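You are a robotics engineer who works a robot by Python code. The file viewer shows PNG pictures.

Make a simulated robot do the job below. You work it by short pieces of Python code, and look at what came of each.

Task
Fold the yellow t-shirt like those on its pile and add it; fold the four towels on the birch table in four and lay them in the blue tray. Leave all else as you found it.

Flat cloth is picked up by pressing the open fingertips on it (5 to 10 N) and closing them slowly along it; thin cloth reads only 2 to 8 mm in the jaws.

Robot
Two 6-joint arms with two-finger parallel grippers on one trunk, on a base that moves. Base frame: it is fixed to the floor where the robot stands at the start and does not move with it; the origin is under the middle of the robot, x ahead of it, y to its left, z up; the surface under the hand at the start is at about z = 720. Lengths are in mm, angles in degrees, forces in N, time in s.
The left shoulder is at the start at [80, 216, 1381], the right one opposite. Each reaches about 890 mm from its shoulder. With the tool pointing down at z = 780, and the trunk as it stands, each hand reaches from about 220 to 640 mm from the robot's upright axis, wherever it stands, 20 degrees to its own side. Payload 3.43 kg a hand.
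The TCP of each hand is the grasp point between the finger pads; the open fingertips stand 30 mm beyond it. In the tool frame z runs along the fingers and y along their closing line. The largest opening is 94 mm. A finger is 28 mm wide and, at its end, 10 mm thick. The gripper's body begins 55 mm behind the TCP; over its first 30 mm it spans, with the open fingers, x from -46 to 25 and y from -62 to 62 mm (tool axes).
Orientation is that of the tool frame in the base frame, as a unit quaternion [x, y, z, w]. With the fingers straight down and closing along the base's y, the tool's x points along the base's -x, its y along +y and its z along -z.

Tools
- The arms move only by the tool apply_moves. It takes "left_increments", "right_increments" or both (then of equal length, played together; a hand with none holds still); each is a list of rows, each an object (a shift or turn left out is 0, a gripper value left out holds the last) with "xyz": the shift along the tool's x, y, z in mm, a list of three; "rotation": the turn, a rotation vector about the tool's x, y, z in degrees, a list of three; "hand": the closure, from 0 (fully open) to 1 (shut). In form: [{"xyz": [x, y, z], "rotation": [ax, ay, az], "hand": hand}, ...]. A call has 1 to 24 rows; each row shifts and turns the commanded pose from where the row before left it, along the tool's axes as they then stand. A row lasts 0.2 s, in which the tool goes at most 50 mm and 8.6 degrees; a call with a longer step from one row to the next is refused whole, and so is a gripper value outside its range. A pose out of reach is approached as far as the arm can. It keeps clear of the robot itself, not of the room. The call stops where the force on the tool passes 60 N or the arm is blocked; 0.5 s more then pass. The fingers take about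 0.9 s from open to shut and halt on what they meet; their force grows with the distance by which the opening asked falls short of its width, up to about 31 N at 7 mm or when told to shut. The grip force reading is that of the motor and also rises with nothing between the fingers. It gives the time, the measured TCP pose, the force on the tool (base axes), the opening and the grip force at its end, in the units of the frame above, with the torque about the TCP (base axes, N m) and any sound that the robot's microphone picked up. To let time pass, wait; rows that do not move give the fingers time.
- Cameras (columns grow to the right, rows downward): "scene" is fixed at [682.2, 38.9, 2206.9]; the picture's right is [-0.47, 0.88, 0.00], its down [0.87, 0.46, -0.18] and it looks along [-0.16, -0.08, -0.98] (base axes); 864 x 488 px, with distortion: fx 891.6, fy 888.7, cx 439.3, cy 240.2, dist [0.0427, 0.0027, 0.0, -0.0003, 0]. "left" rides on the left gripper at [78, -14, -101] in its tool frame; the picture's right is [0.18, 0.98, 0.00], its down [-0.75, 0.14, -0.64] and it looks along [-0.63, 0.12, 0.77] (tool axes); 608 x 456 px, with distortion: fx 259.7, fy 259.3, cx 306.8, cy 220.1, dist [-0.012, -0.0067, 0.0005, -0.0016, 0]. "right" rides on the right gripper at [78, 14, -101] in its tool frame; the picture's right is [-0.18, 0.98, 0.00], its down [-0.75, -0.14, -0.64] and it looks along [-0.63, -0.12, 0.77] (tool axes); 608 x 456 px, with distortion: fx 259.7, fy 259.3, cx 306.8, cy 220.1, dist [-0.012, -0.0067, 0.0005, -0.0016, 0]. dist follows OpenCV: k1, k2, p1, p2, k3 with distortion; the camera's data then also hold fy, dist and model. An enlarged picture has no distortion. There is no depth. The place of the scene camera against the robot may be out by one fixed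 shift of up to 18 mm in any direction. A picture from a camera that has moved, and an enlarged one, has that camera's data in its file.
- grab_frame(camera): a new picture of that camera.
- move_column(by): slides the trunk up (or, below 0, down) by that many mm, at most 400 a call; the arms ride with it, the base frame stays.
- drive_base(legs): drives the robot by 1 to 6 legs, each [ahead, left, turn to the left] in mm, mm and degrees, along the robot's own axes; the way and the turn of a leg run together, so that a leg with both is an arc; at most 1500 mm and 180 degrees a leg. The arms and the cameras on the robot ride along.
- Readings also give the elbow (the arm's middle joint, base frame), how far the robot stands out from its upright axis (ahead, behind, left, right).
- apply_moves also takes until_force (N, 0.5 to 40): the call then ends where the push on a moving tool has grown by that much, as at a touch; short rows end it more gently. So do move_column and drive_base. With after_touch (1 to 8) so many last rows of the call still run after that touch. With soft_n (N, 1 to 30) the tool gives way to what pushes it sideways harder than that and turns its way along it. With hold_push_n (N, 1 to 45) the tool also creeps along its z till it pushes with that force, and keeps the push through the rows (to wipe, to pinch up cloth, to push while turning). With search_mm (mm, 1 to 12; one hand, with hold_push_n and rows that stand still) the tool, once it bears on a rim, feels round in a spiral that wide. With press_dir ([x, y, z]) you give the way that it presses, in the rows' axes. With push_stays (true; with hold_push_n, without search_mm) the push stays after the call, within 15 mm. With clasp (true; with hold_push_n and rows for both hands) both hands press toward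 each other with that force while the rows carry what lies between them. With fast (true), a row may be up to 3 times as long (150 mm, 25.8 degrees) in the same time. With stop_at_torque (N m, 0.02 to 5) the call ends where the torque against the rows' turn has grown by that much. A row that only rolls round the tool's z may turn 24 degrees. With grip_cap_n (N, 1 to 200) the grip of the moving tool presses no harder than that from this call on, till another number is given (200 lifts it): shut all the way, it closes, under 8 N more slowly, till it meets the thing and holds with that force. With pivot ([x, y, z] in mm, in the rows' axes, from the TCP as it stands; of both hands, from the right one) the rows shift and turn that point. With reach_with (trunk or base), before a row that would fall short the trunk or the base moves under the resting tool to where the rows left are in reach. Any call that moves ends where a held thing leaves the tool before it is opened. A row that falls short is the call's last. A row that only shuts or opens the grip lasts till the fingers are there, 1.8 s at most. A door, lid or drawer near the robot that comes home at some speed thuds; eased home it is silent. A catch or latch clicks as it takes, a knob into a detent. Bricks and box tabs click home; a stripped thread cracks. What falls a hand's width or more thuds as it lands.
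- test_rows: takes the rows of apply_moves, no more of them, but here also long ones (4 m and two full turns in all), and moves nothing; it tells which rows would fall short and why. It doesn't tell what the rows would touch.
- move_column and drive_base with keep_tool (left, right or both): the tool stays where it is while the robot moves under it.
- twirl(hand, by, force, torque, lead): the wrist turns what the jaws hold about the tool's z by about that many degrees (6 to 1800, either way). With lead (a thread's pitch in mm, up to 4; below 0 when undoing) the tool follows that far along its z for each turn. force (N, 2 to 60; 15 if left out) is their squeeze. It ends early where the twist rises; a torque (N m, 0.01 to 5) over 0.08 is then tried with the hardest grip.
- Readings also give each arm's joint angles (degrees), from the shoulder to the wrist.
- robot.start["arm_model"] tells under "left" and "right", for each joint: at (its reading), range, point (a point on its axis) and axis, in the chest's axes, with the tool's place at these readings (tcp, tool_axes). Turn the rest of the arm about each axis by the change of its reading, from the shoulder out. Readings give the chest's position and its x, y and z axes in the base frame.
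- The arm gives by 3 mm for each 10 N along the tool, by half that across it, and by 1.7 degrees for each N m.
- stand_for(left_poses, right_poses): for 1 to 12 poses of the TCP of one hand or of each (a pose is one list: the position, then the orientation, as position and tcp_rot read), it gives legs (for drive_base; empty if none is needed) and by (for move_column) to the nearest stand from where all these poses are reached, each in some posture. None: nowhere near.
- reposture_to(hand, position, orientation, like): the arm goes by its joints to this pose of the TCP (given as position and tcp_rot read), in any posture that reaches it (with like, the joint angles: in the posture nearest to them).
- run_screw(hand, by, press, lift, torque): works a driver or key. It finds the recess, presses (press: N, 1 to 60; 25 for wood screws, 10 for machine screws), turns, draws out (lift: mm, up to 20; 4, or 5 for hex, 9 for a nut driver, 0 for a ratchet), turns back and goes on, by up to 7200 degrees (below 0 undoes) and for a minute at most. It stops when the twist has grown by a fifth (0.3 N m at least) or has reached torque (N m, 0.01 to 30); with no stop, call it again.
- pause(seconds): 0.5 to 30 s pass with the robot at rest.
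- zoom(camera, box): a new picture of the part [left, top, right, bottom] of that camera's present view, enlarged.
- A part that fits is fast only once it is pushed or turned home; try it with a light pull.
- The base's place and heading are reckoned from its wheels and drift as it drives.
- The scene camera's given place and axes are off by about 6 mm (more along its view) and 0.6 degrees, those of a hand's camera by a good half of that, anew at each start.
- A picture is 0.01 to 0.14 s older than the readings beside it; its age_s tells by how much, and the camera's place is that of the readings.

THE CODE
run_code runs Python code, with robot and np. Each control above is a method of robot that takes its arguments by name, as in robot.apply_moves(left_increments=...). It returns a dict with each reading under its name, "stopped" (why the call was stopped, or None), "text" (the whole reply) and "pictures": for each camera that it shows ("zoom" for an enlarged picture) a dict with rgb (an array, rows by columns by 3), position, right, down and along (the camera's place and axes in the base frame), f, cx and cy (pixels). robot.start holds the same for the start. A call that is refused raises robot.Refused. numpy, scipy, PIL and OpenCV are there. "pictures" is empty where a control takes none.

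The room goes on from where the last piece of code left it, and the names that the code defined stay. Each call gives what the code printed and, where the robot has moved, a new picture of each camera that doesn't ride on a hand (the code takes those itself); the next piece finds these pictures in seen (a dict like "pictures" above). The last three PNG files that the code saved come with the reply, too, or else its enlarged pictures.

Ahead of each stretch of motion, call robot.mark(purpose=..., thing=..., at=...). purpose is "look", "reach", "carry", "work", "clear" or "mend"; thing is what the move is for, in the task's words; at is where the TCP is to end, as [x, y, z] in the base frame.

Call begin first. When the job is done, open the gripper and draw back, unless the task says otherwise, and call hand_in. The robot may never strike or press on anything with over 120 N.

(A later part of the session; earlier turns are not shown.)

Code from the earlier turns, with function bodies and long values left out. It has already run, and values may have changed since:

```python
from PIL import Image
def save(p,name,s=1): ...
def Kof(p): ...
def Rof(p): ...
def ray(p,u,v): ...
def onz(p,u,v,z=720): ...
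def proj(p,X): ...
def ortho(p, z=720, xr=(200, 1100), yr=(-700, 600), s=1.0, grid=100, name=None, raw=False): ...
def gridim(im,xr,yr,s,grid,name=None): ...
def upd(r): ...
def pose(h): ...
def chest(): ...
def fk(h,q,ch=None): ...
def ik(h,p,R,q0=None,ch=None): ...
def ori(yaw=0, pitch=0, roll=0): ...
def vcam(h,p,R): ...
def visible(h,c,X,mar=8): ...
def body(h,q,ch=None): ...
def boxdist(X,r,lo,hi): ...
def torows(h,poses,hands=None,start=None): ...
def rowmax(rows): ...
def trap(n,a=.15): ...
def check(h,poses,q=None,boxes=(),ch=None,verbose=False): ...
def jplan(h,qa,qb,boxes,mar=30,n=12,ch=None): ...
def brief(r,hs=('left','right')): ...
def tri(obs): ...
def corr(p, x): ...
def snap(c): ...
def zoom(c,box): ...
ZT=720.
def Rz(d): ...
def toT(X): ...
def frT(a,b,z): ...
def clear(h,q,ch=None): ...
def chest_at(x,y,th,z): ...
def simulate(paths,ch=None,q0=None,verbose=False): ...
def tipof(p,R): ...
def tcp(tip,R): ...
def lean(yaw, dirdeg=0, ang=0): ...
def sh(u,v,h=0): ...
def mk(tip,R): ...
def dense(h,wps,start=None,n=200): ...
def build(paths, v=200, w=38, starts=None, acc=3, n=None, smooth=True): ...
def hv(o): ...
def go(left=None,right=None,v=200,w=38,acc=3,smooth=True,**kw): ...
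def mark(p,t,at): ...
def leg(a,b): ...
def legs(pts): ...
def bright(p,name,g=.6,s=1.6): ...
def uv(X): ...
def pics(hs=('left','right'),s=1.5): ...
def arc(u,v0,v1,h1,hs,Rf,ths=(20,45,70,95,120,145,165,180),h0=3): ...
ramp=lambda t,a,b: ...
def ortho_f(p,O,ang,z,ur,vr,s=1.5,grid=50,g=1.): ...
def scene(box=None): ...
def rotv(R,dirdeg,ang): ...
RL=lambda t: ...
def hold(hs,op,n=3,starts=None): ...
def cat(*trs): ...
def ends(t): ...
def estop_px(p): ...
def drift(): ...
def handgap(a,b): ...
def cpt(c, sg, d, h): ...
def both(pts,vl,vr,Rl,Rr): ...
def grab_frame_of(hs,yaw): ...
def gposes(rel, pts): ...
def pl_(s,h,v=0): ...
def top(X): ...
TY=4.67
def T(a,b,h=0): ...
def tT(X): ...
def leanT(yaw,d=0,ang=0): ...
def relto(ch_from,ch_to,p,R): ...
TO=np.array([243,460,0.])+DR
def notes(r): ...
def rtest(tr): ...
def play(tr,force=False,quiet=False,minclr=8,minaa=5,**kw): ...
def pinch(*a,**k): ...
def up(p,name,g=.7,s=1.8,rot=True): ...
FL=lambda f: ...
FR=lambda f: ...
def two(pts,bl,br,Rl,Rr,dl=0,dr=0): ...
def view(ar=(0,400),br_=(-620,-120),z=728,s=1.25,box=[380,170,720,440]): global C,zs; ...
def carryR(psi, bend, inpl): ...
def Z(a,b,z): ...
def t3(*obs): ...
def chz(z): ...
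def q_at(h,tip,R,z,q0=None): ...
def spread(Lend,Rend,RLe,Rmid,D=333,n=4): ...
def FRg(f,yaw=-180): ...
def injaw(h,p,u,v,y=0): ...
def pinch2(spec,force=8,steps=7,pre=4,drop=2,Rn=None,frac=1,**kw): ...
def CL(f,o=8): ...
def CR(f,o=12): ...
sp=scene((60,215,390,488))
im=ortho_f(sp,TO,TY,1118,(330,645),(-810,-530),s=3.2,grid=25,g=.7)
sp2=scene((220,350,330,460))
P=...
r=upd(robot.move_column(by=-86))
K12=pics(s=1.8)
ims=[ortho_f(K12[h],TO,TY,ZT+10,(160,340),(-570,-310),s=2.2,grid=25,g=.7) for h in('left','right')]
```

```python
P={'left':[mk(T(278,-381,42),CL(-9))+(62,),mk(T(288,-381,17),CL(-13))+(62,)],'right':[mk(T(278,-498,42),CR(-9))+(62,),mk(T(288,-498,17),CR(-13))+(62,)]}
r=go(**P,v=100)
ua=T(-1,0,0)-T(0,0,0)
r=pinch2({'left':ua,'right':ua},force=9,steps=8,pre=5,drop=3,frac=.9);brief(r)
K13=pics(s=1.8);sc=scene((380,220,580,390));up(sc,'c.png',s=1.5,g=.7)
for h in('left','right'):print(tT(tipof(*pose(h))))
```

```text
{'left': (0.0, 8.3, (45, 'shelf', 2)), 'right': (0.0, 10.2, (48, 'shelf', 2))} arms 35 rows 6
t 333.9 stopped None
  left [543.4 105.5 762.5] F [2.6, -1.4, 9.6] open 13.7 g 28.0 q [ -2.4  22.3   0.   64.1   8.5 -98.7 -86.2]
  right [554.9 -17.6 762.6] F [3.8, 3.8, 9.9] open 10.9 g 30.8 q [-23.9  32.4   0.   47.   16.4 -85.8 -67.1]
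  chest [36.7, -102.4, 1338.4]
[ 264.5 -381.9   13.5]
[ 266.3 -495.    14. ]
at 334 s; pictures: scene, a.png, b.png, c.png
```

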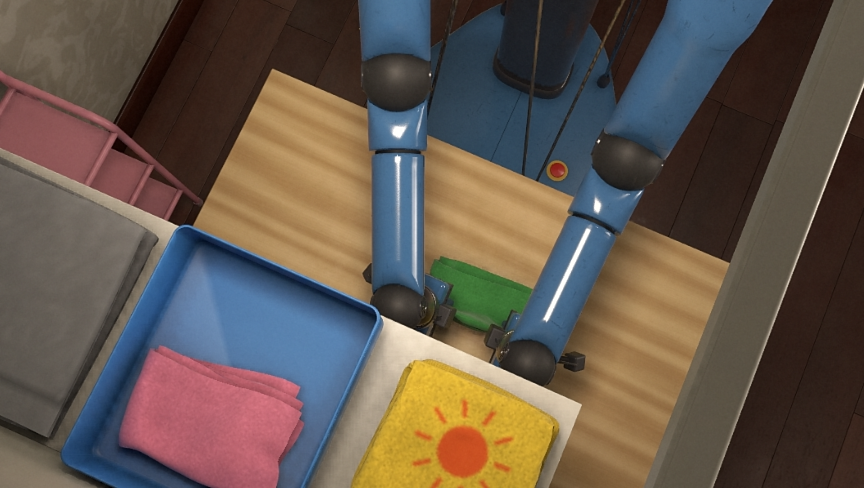

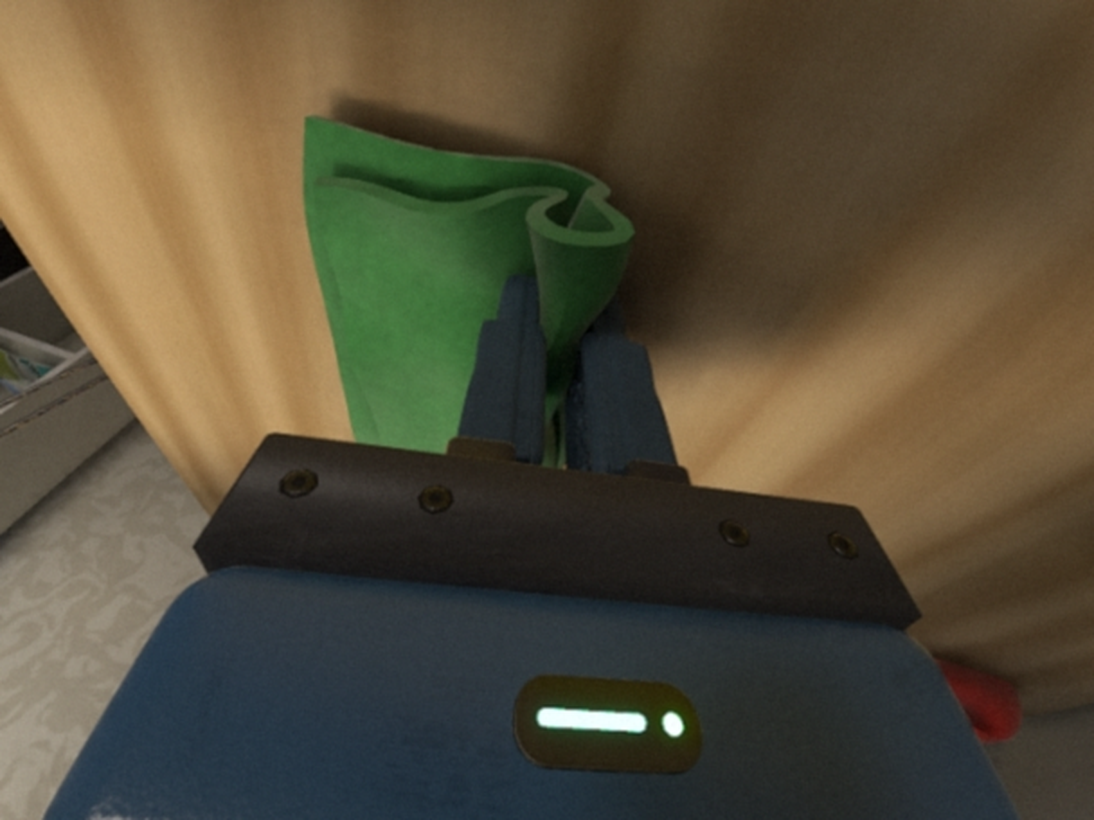

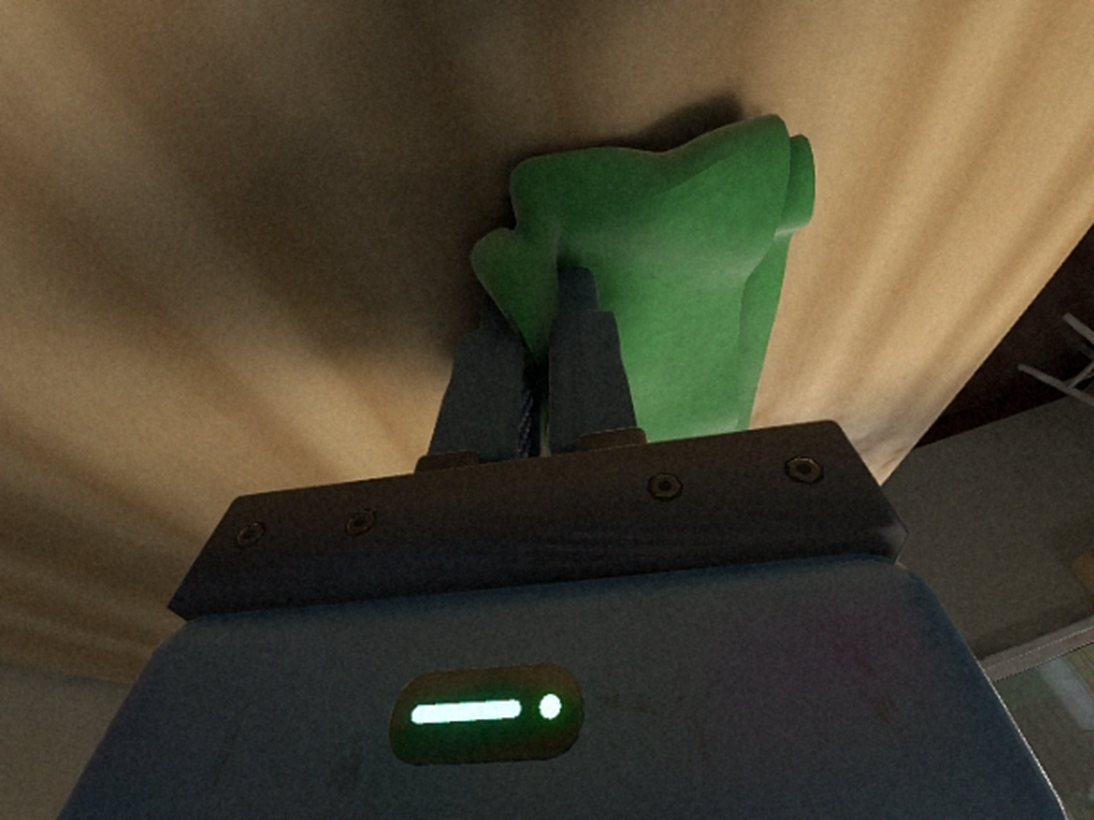

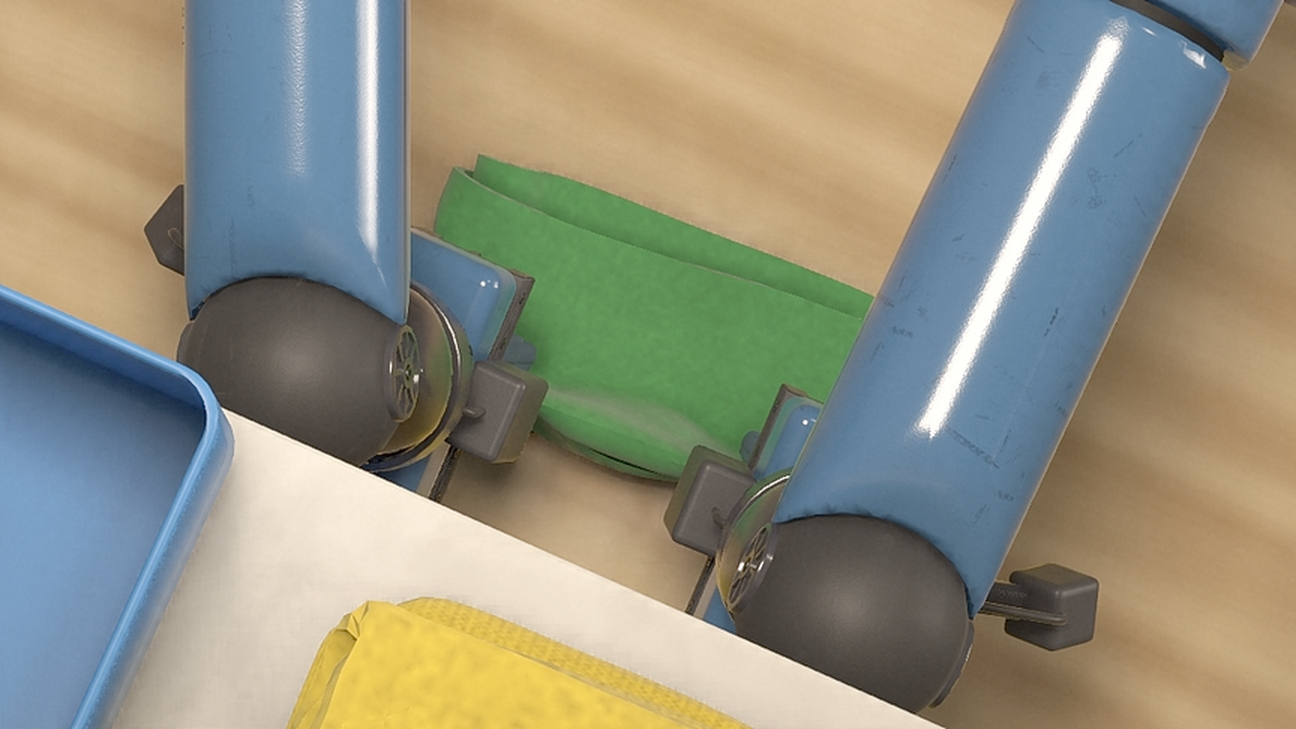

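```python
bl,br=-381.9,-495.5
mark('carry','green towel to the blue tray',tcp(Z(440,-665,1135),CL(12)))
P=two([(256,55,-4),(245,125,8)],bl,br,CL,CR)
r=go(**P,v=120,w=30);brief(r)
K14=pics(s=1.8);sc=scene((380,220,580,390));up(sc,'c.png',s=1.5,g=.7)
```

```text
{'left': (0.0, 10.0, (53, 'shelf', 2)), 'right': (0.0, 11.2, (56, 'shelf', 2))} arms 32 rows 7
t 335.7 stopped None
  left [512.  103.2 869.4] F [0.9, -2.4, 0.4] open 12.6 g 23.8 q [  -3.1    6.2    0.   106.6    7.7 -104.7  -84.7]
  right [521.9 -20.9 869.5] F [0.0, 3.8, -0.3] open 10.6 g 30.8 q [-29.4  14.9   0.   94.6   6.8 -97.3 -60.1]
  chest [37.9, -101.9, 1338.4]
at 337 s; pictures: scene, a.png, b.png, c.png
```

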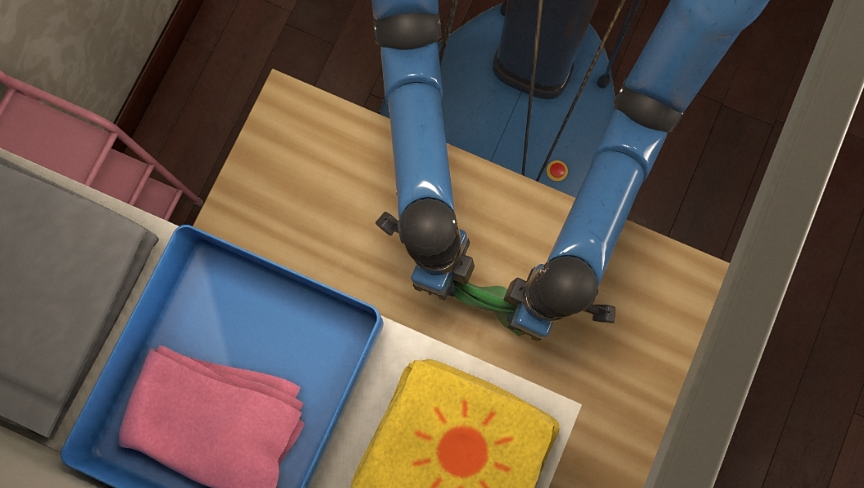

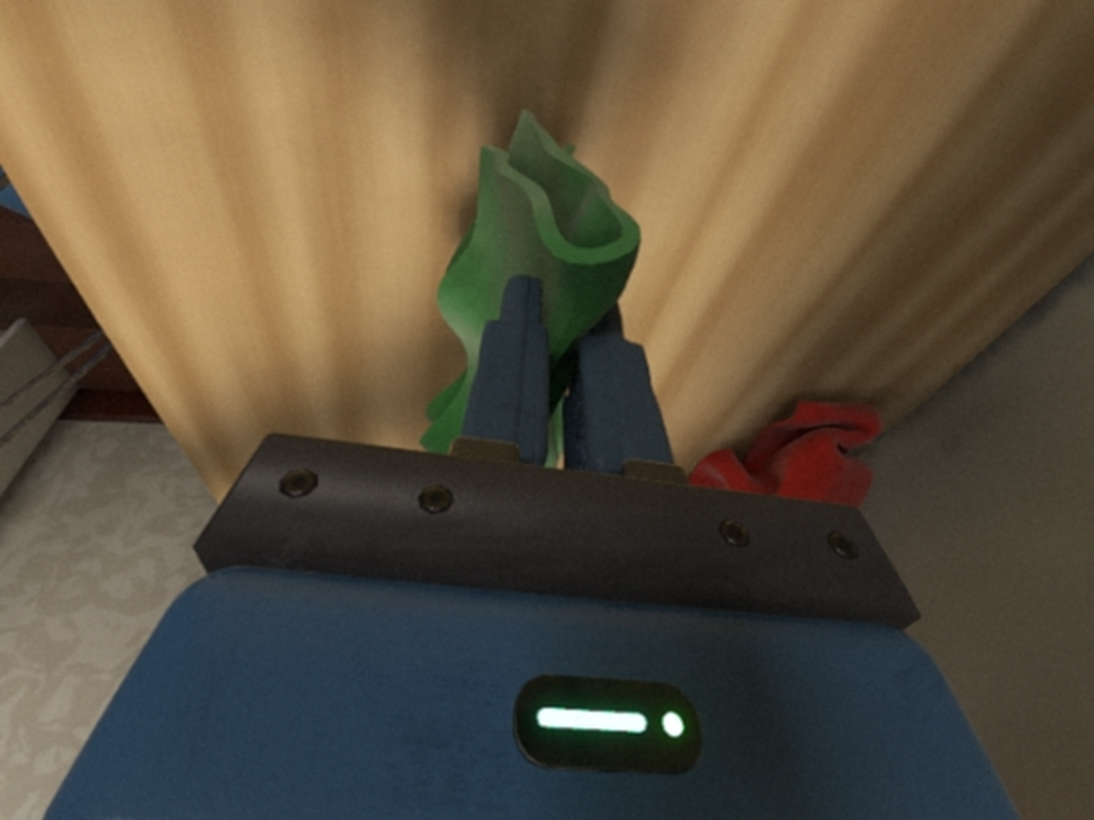

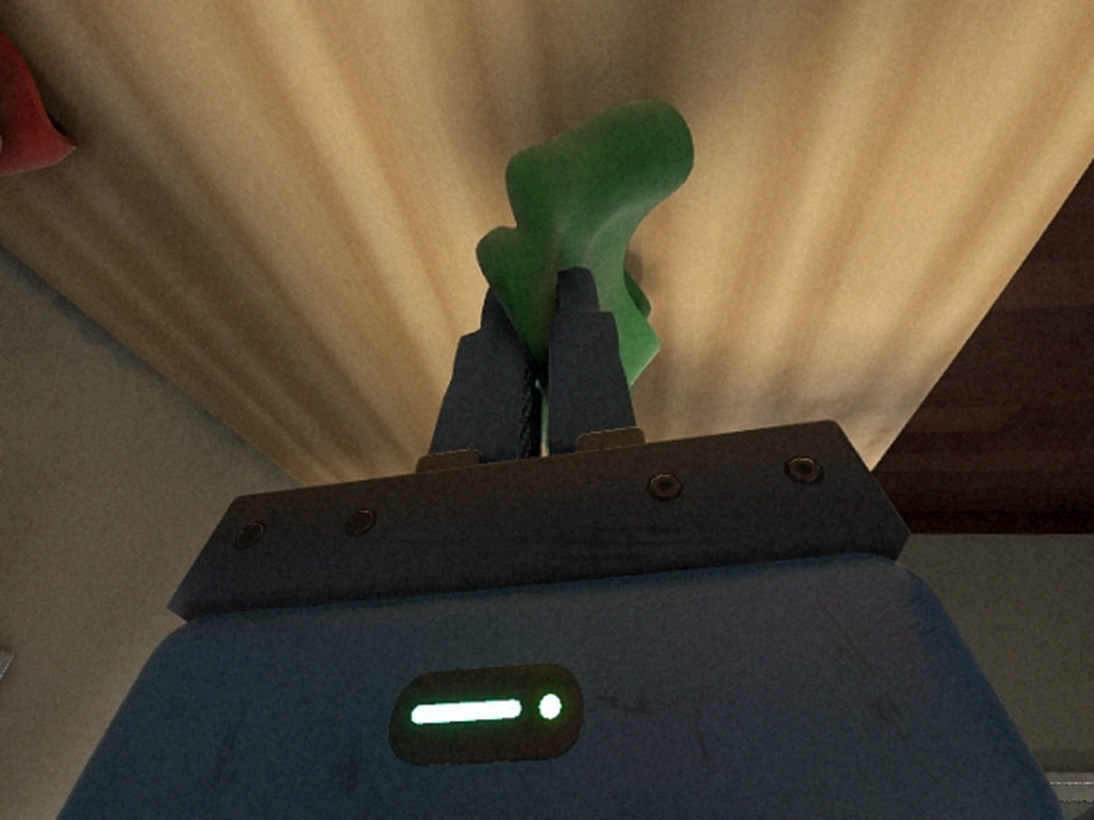

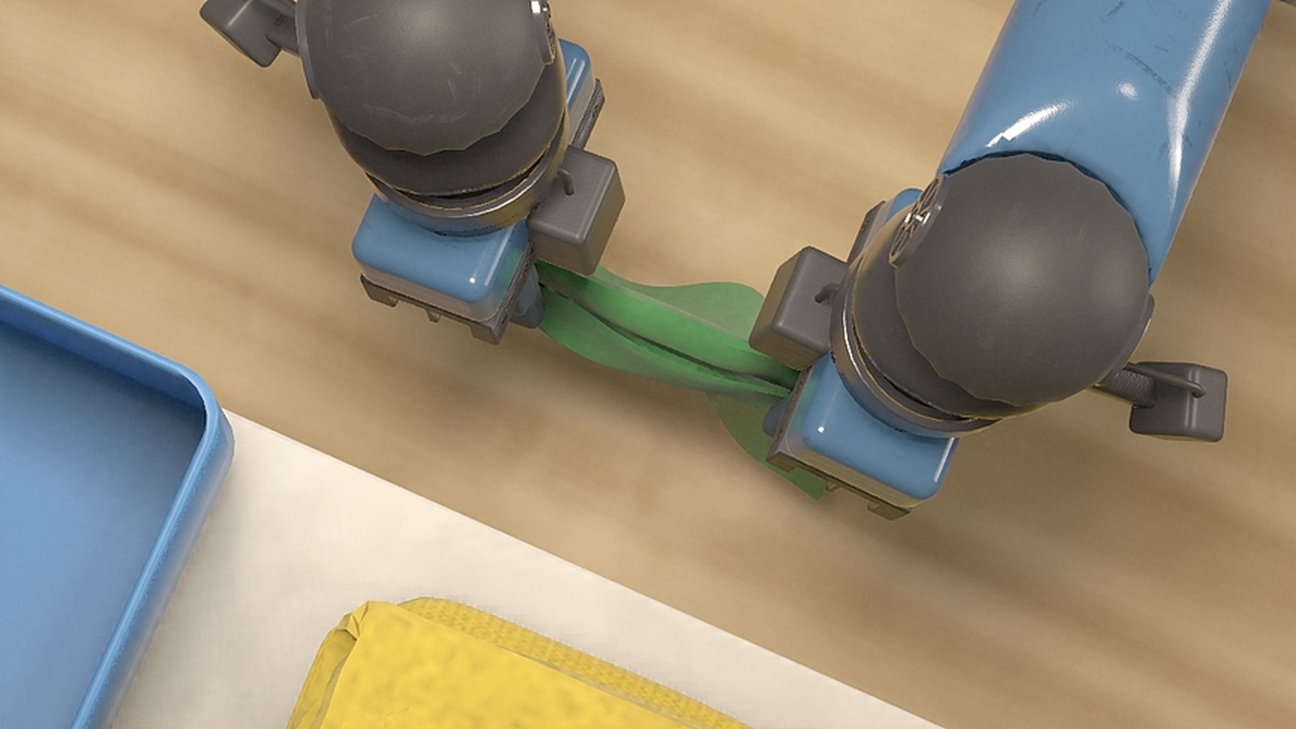

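```python
def twoS(pts,bl,br,Rl=CL,Rr=CR):
    return {'left':[mk(T(a,bl+d,h),Rl(f)) for a,h,f,d in pts],'right':[mk(T(a,br+d,h),Rr(f)) for a,h,f,d in pts]}
pts=[(262,430,31,-110),(298,560,50,-205),(345,590,50,-231),(384,552,38,-231),(388,496,27,-231)]
P=twoS(pts,bl,br)
st={h:(pose(h)[0]+[0,0,170],pose(h)[1]) for h in('left','right')}
tr=build(P,v=170,w=32,starts=st);rep,aa,qs=simulate(tr,ch=chz(1508.4),verbose=False);print(rep,aa,qs)
```

```text
{'left': {'err': np.float64(0.0), 'dq': np.float64(7.1), 'clr': (20, 'trayF', 17)}, 'right': {'err': np.float64(0.0), 'dq': np.float64(7.7), 'clr': (20, 'trayF', 17)}} 31 {'left': array([ -29. ,   37.9,    0. ,   92.6,   -5.7, -102.9,  -65.4]), 'right': array([   1.9,   29.8,    0. ,  107.6,   13.8, -110.2,  -87. ])}
at 337 s; pictures: none, as the robot has not moved
```

```python
r=upd(robot.move_column(by=170))
r=go(**P,v=170,w=32);brief(r)
K15=pics(s=1.8);sc=scene((110,200,420,470));up(sc,'c.png',s=1.5,g=.7)
for h in('left','right'):print(tT(tipof(*pose(h))))
```

```text
{'left': (0.0, 7.1, (20, 'trayF', 17)), 'right': (0.0, 7.7, (20, 'trayF', 17))} arms 31 rows 18
t 343.7 stopped None
  left [ 665.8 -116.2 1245.1] F [0.6, -4.3, 1.6] open 11.8 g 22.3 q [ -29.1   37.8    0.    93.2   -5.9 -102.8  -65.3]
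  right [ 674.  -241.1 1244.5] F [-0.5, 4.4, 1.5] open 10.1 g 30.7 q [   1.9   29.4    0.   108.7   13.5 -110.2  -87.3]
  chest [38.3, -101.8, 1508.3]
[ 388.7 -613.   498.8]
[ 386.6 -727.8  498.5]
at 344 s; pictures: scene, a.png, b.png, c.png
```

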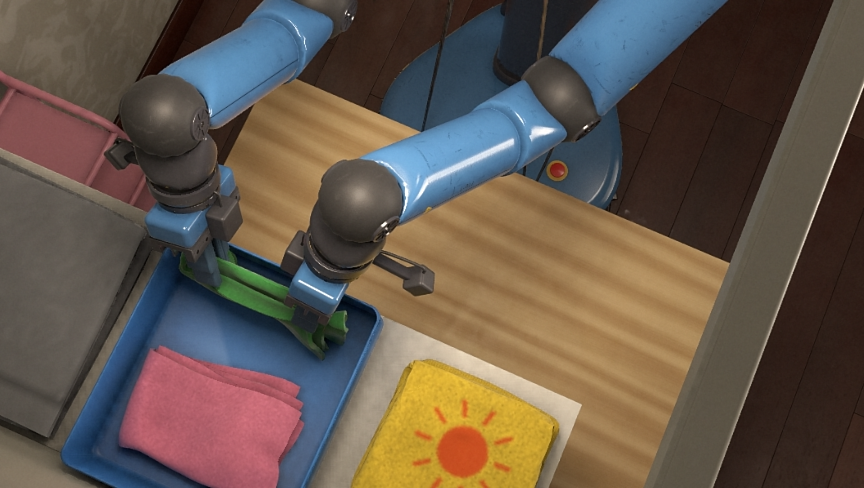

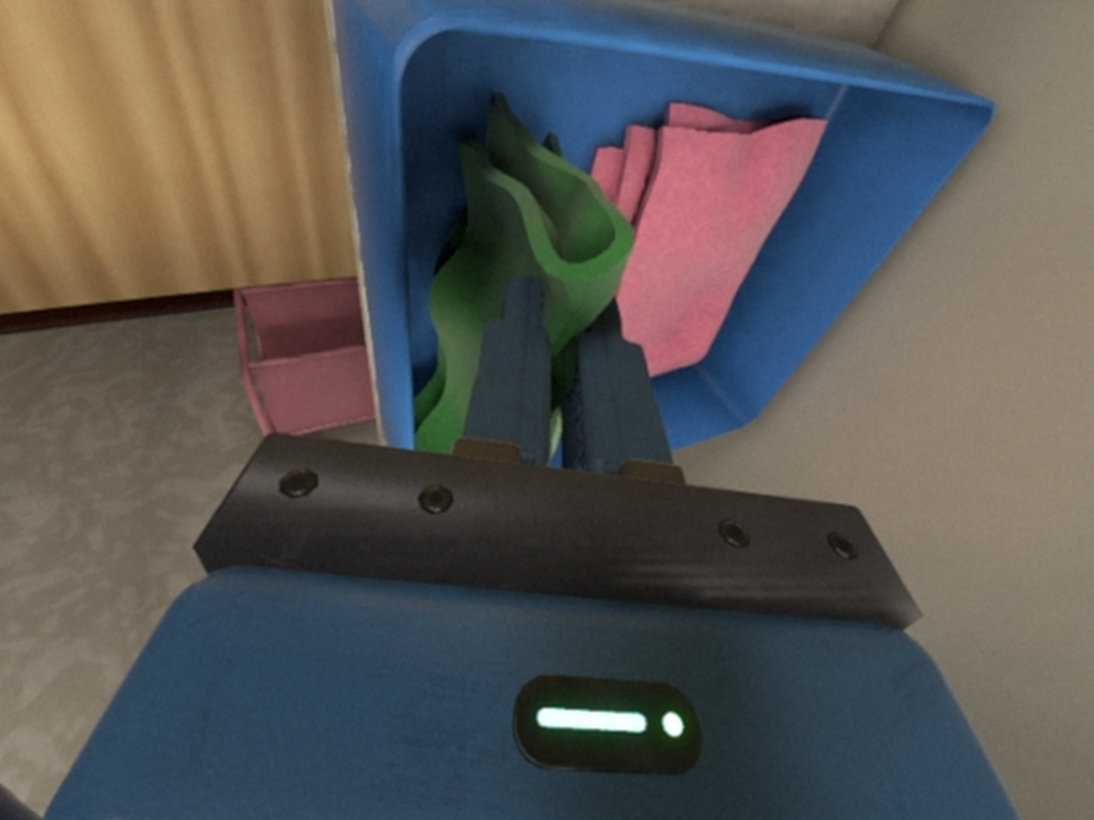

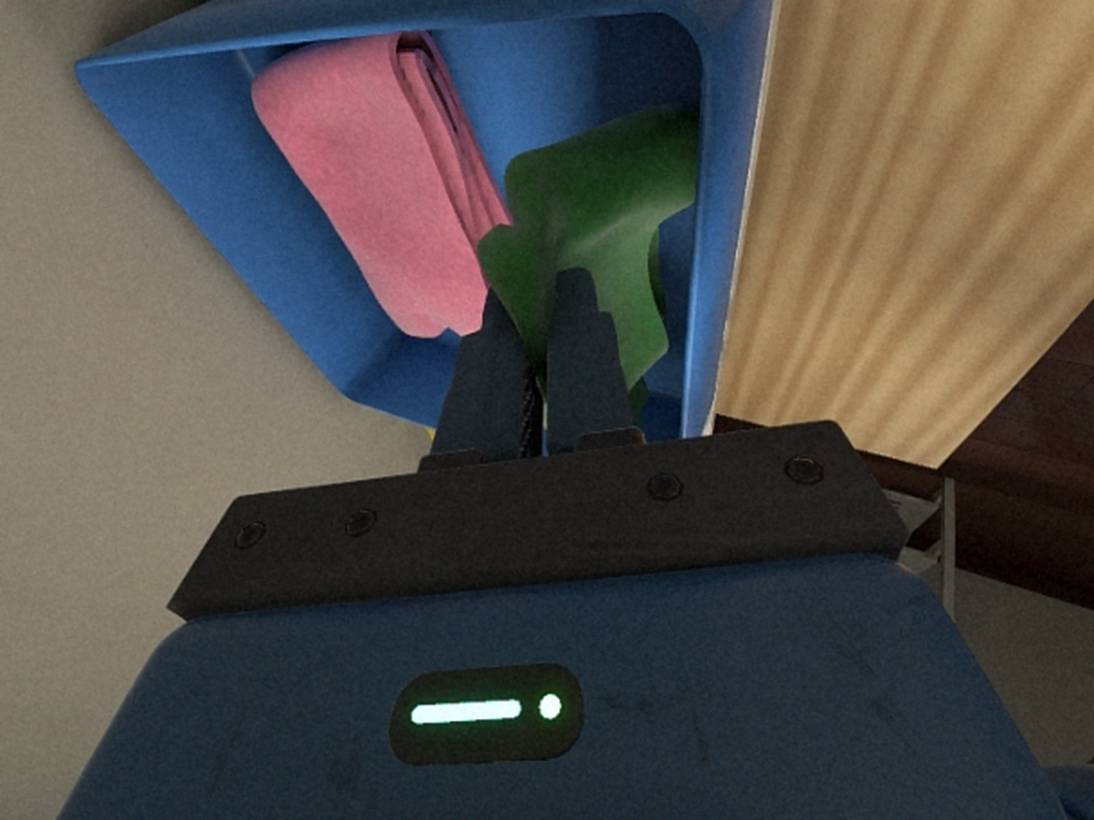

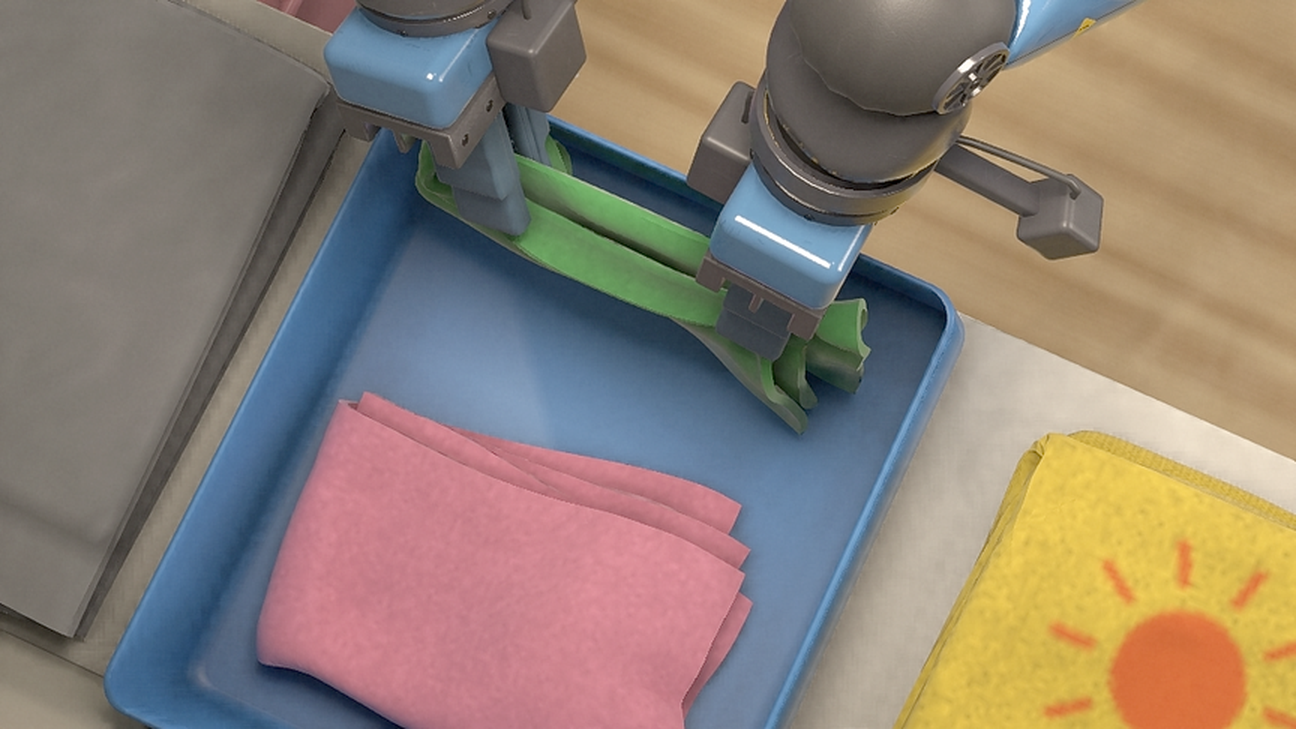

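```python
sc2=scene((270,280,380,380));up(sc2,'c.png',s=1.5,g=.6)
Lz=zoom('left',(230,30,380,190));up(Lz,'a.png',g=.45)
for a,b in[((553,135),(800,432)),((497,95),(857,390)),((465,145),(868,350)),((497,95),(815,405))]:
    X,e=t3((K15['left'],*a,1.8),(sc,*b,1.5));print(X+[0,0,720],e)
```

```text
[ 419.5 -584.5 1145. ] [0.4, 0.4]
[ 392.6 -569.5 1150.1] [0.3, 0.3]
[ 373.8 -571.8 1177.7] [3.6, 3.6]
[ 407.3 -584.6 1113.2] [3.6, 3.6]
at 344 s; pictures: c.png, a.png
```

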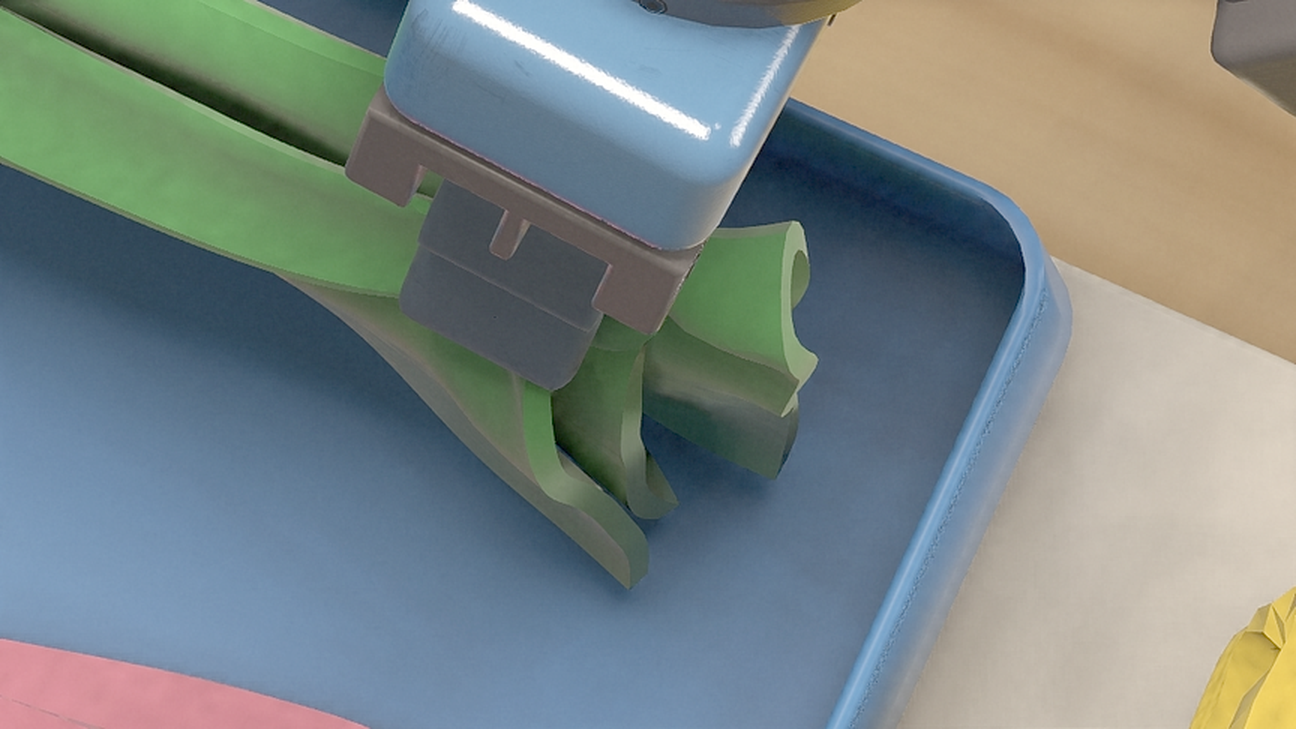

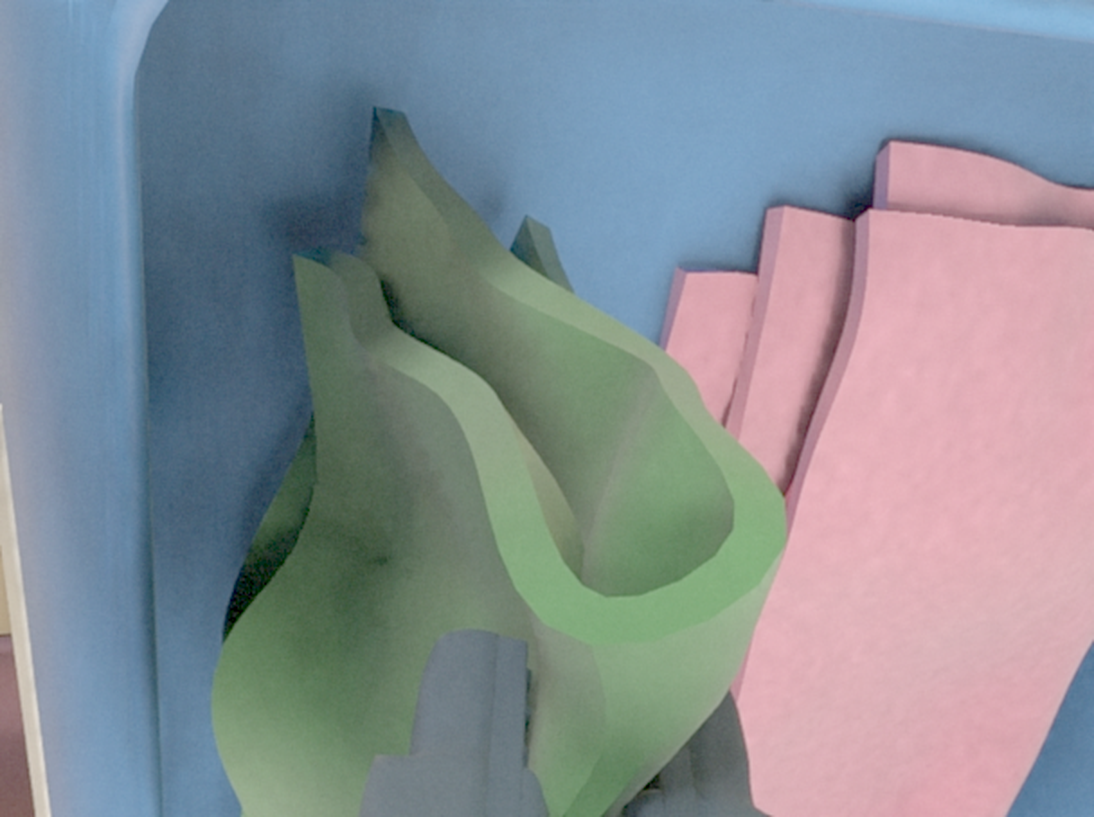

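```python
bl,br=-613,-727
pts=[(450,492,22),(492,480,18),(480,465,17),(446,441,13),(405,417,8)]
P=two(pts,bl,br,CL,CR)
tr=build(P,v=110,w=30);rep,aa,qs=simulate(tr);print(rep,aa,qs,rtest(tr))
```

```text
{'left': {'err': np.float64(0.0), 'dq': np.float64(11.2), 'clr': (15, 'trayF', 11)}, 'right': {'err': np.float64(0.0), 'dq': np.float64(9.2), 'clr': (12, 'trayF', 11)}} 32 {'left': array([ -24.8,   46.5,    0. ,   64.9,    4. , -100.8,  -64.5]), 'right': array([   1.6,   37.1,    0. ,   82.1,   13.1, -111.1,  -87. ])} every row is in reach
at 344 s; pictures: scene
```

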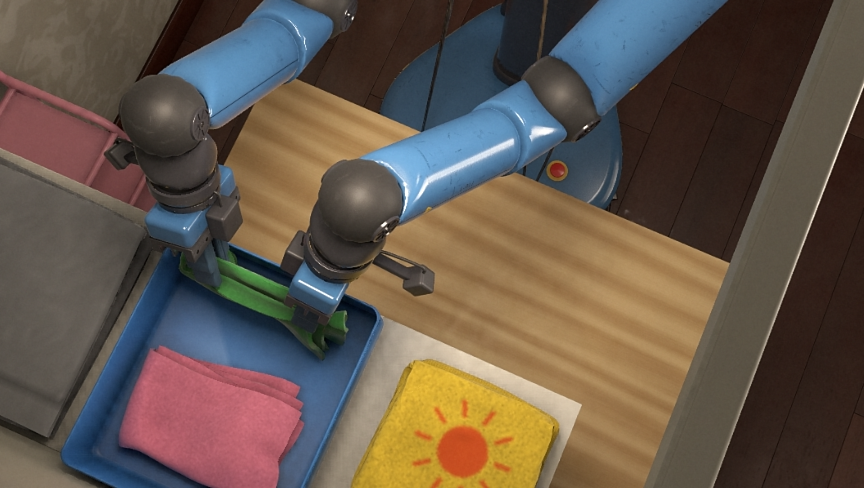

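```python
pts=[(450,499,22),(494,493,18),(494,477,18),(478,461,17),(446,441,13),(405,418,8)]
P=two(pts,bl,br,CL,CR)
r=go(**P,v=110,w=30);brief(r)
K16=pics(s=1.8);sc=scene((110,200,420,470));up(sc,'c.png',s=1.5,g=.7)
```

```text
{'left': (0.0, 11.6, (16, 'trayF', 12)), 'right': (0.0, 9.2, (13, 'trayF', 12))} arms 32 rows 13
t 347.3 stopped None
  left [ 691.7 -113.7 1166.9] F [1.0, -2.3, 0.4] open 11.8 g 20.8 q [ -24.7   46.4    0.    65.2    4.1 -101.   -64.3]
  right [ 702.3 -238.3 1167.6] F [1.7, 3.9, 1.5] open 9.8 g 30.3 q [   1.5   37.3    0.    82.2   12.9 -111.4  -87. ]
  chest [38.6, -102.0, 1508.3]
at 347 s; pictures: scene, a.png, b.png, c.png
```

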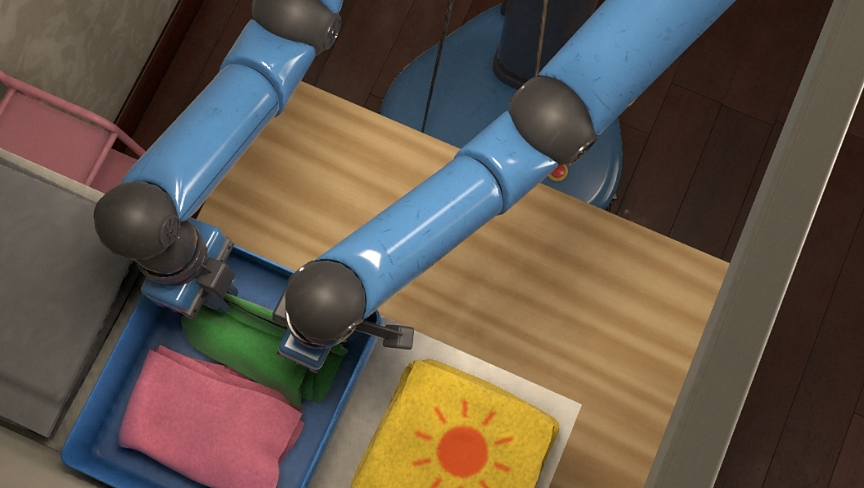

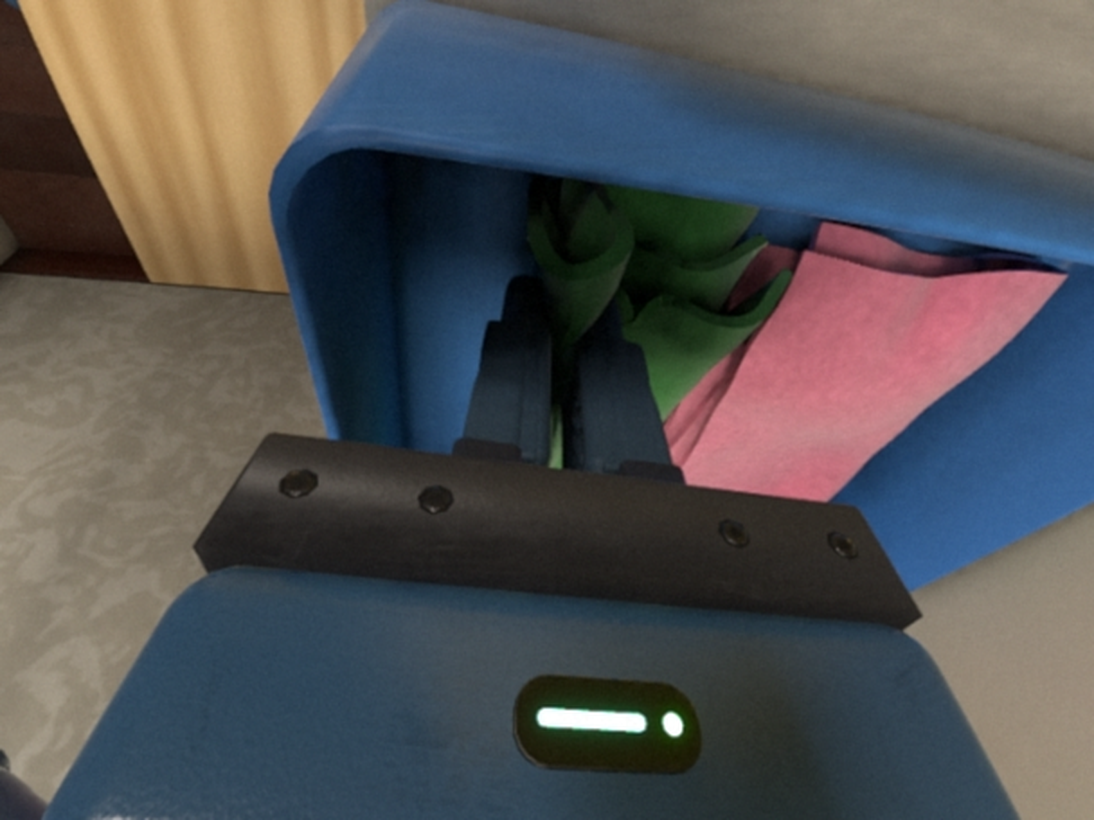

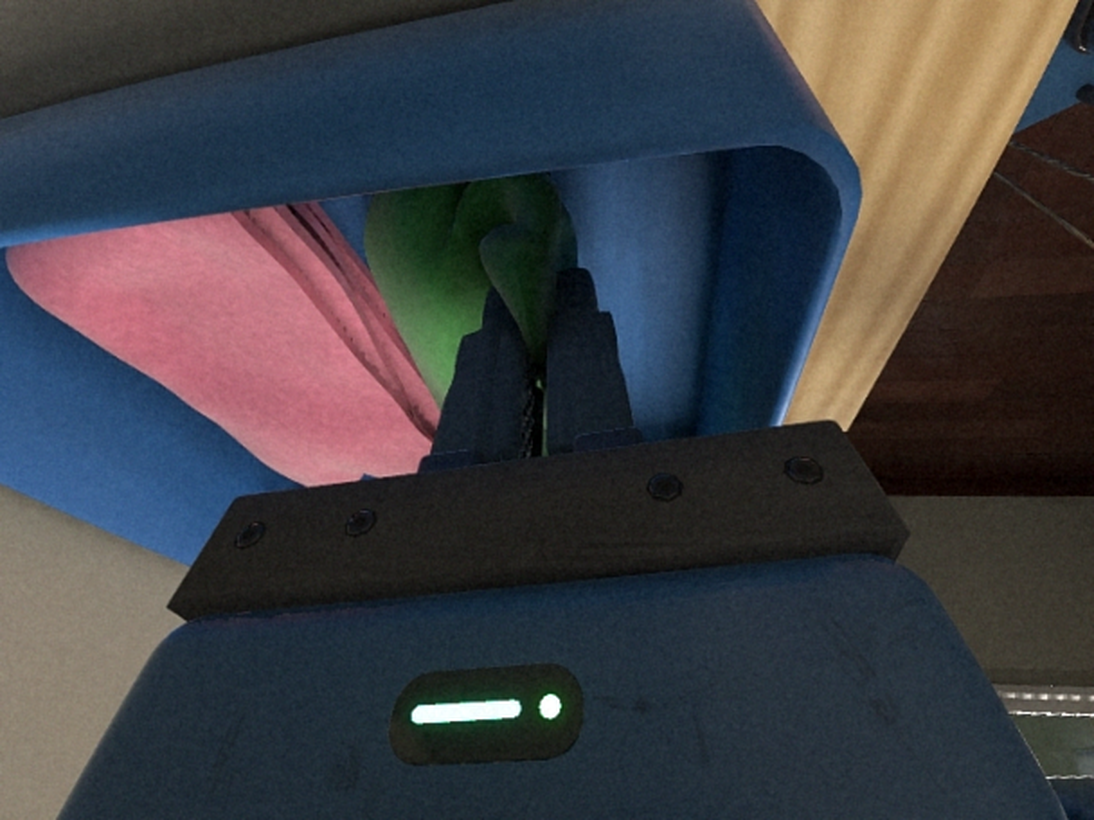

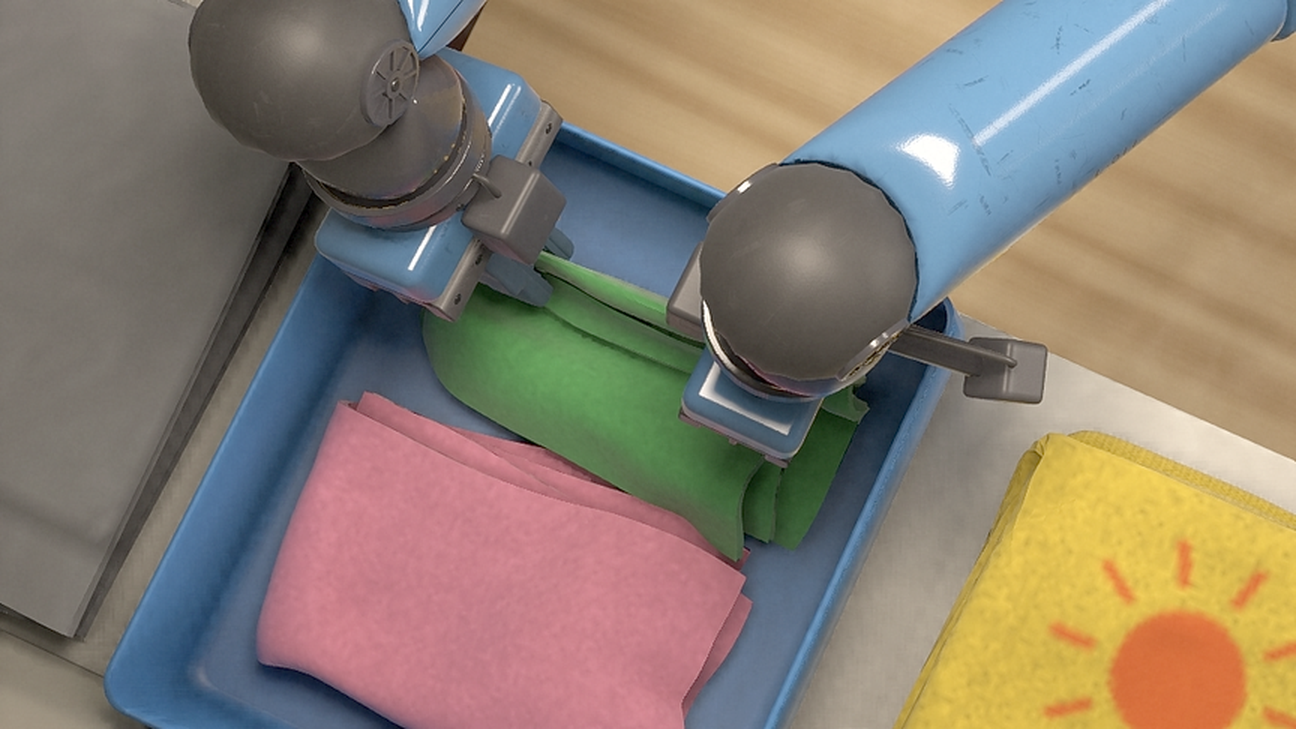

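```python
mark('clear','green towel: let go in the tray',tcp(Z(405,-613,1235),CL(26)))
h0=hold(('left','right'),58,5)
P=two([(406,445,12),(408,480,20),(408,515,27)],bl,br,CL,CR)
tr=cat(h0,build(P,v=90,w=30));r=play(tr);brief(r)
K17=pics(s=1.8);sc=scene((110,200,420,470));up(sc,'c.png',s=1.5,g=.7)
```

```text
{'left': (0.0, 4.9, (15, 'trayF', 4)), 'right': (0.0, 4.4, (13, 'trayF', 0))} arms 32 rows 13
t 351.1 stopped None
  left [ 685.7 -113.5 1262.3] F [0.0, 1.0, 0.9] open 58.0 g 0.1 q [ -27.8   42.3    0.    88.4   -5.1 -103.5  -66.4]
  right [ 695.3 -238.8 1260.5] F [0.0, -0.2, -1.1] open 58.0 g 0.2 q [   1.9   34.1    0.   103.8   13.8 -110.9  -86.5]
  chest [38.0, -102.0, 1508.3]
at 351 s; pictures: scene, a.png, b.png, c.png
```

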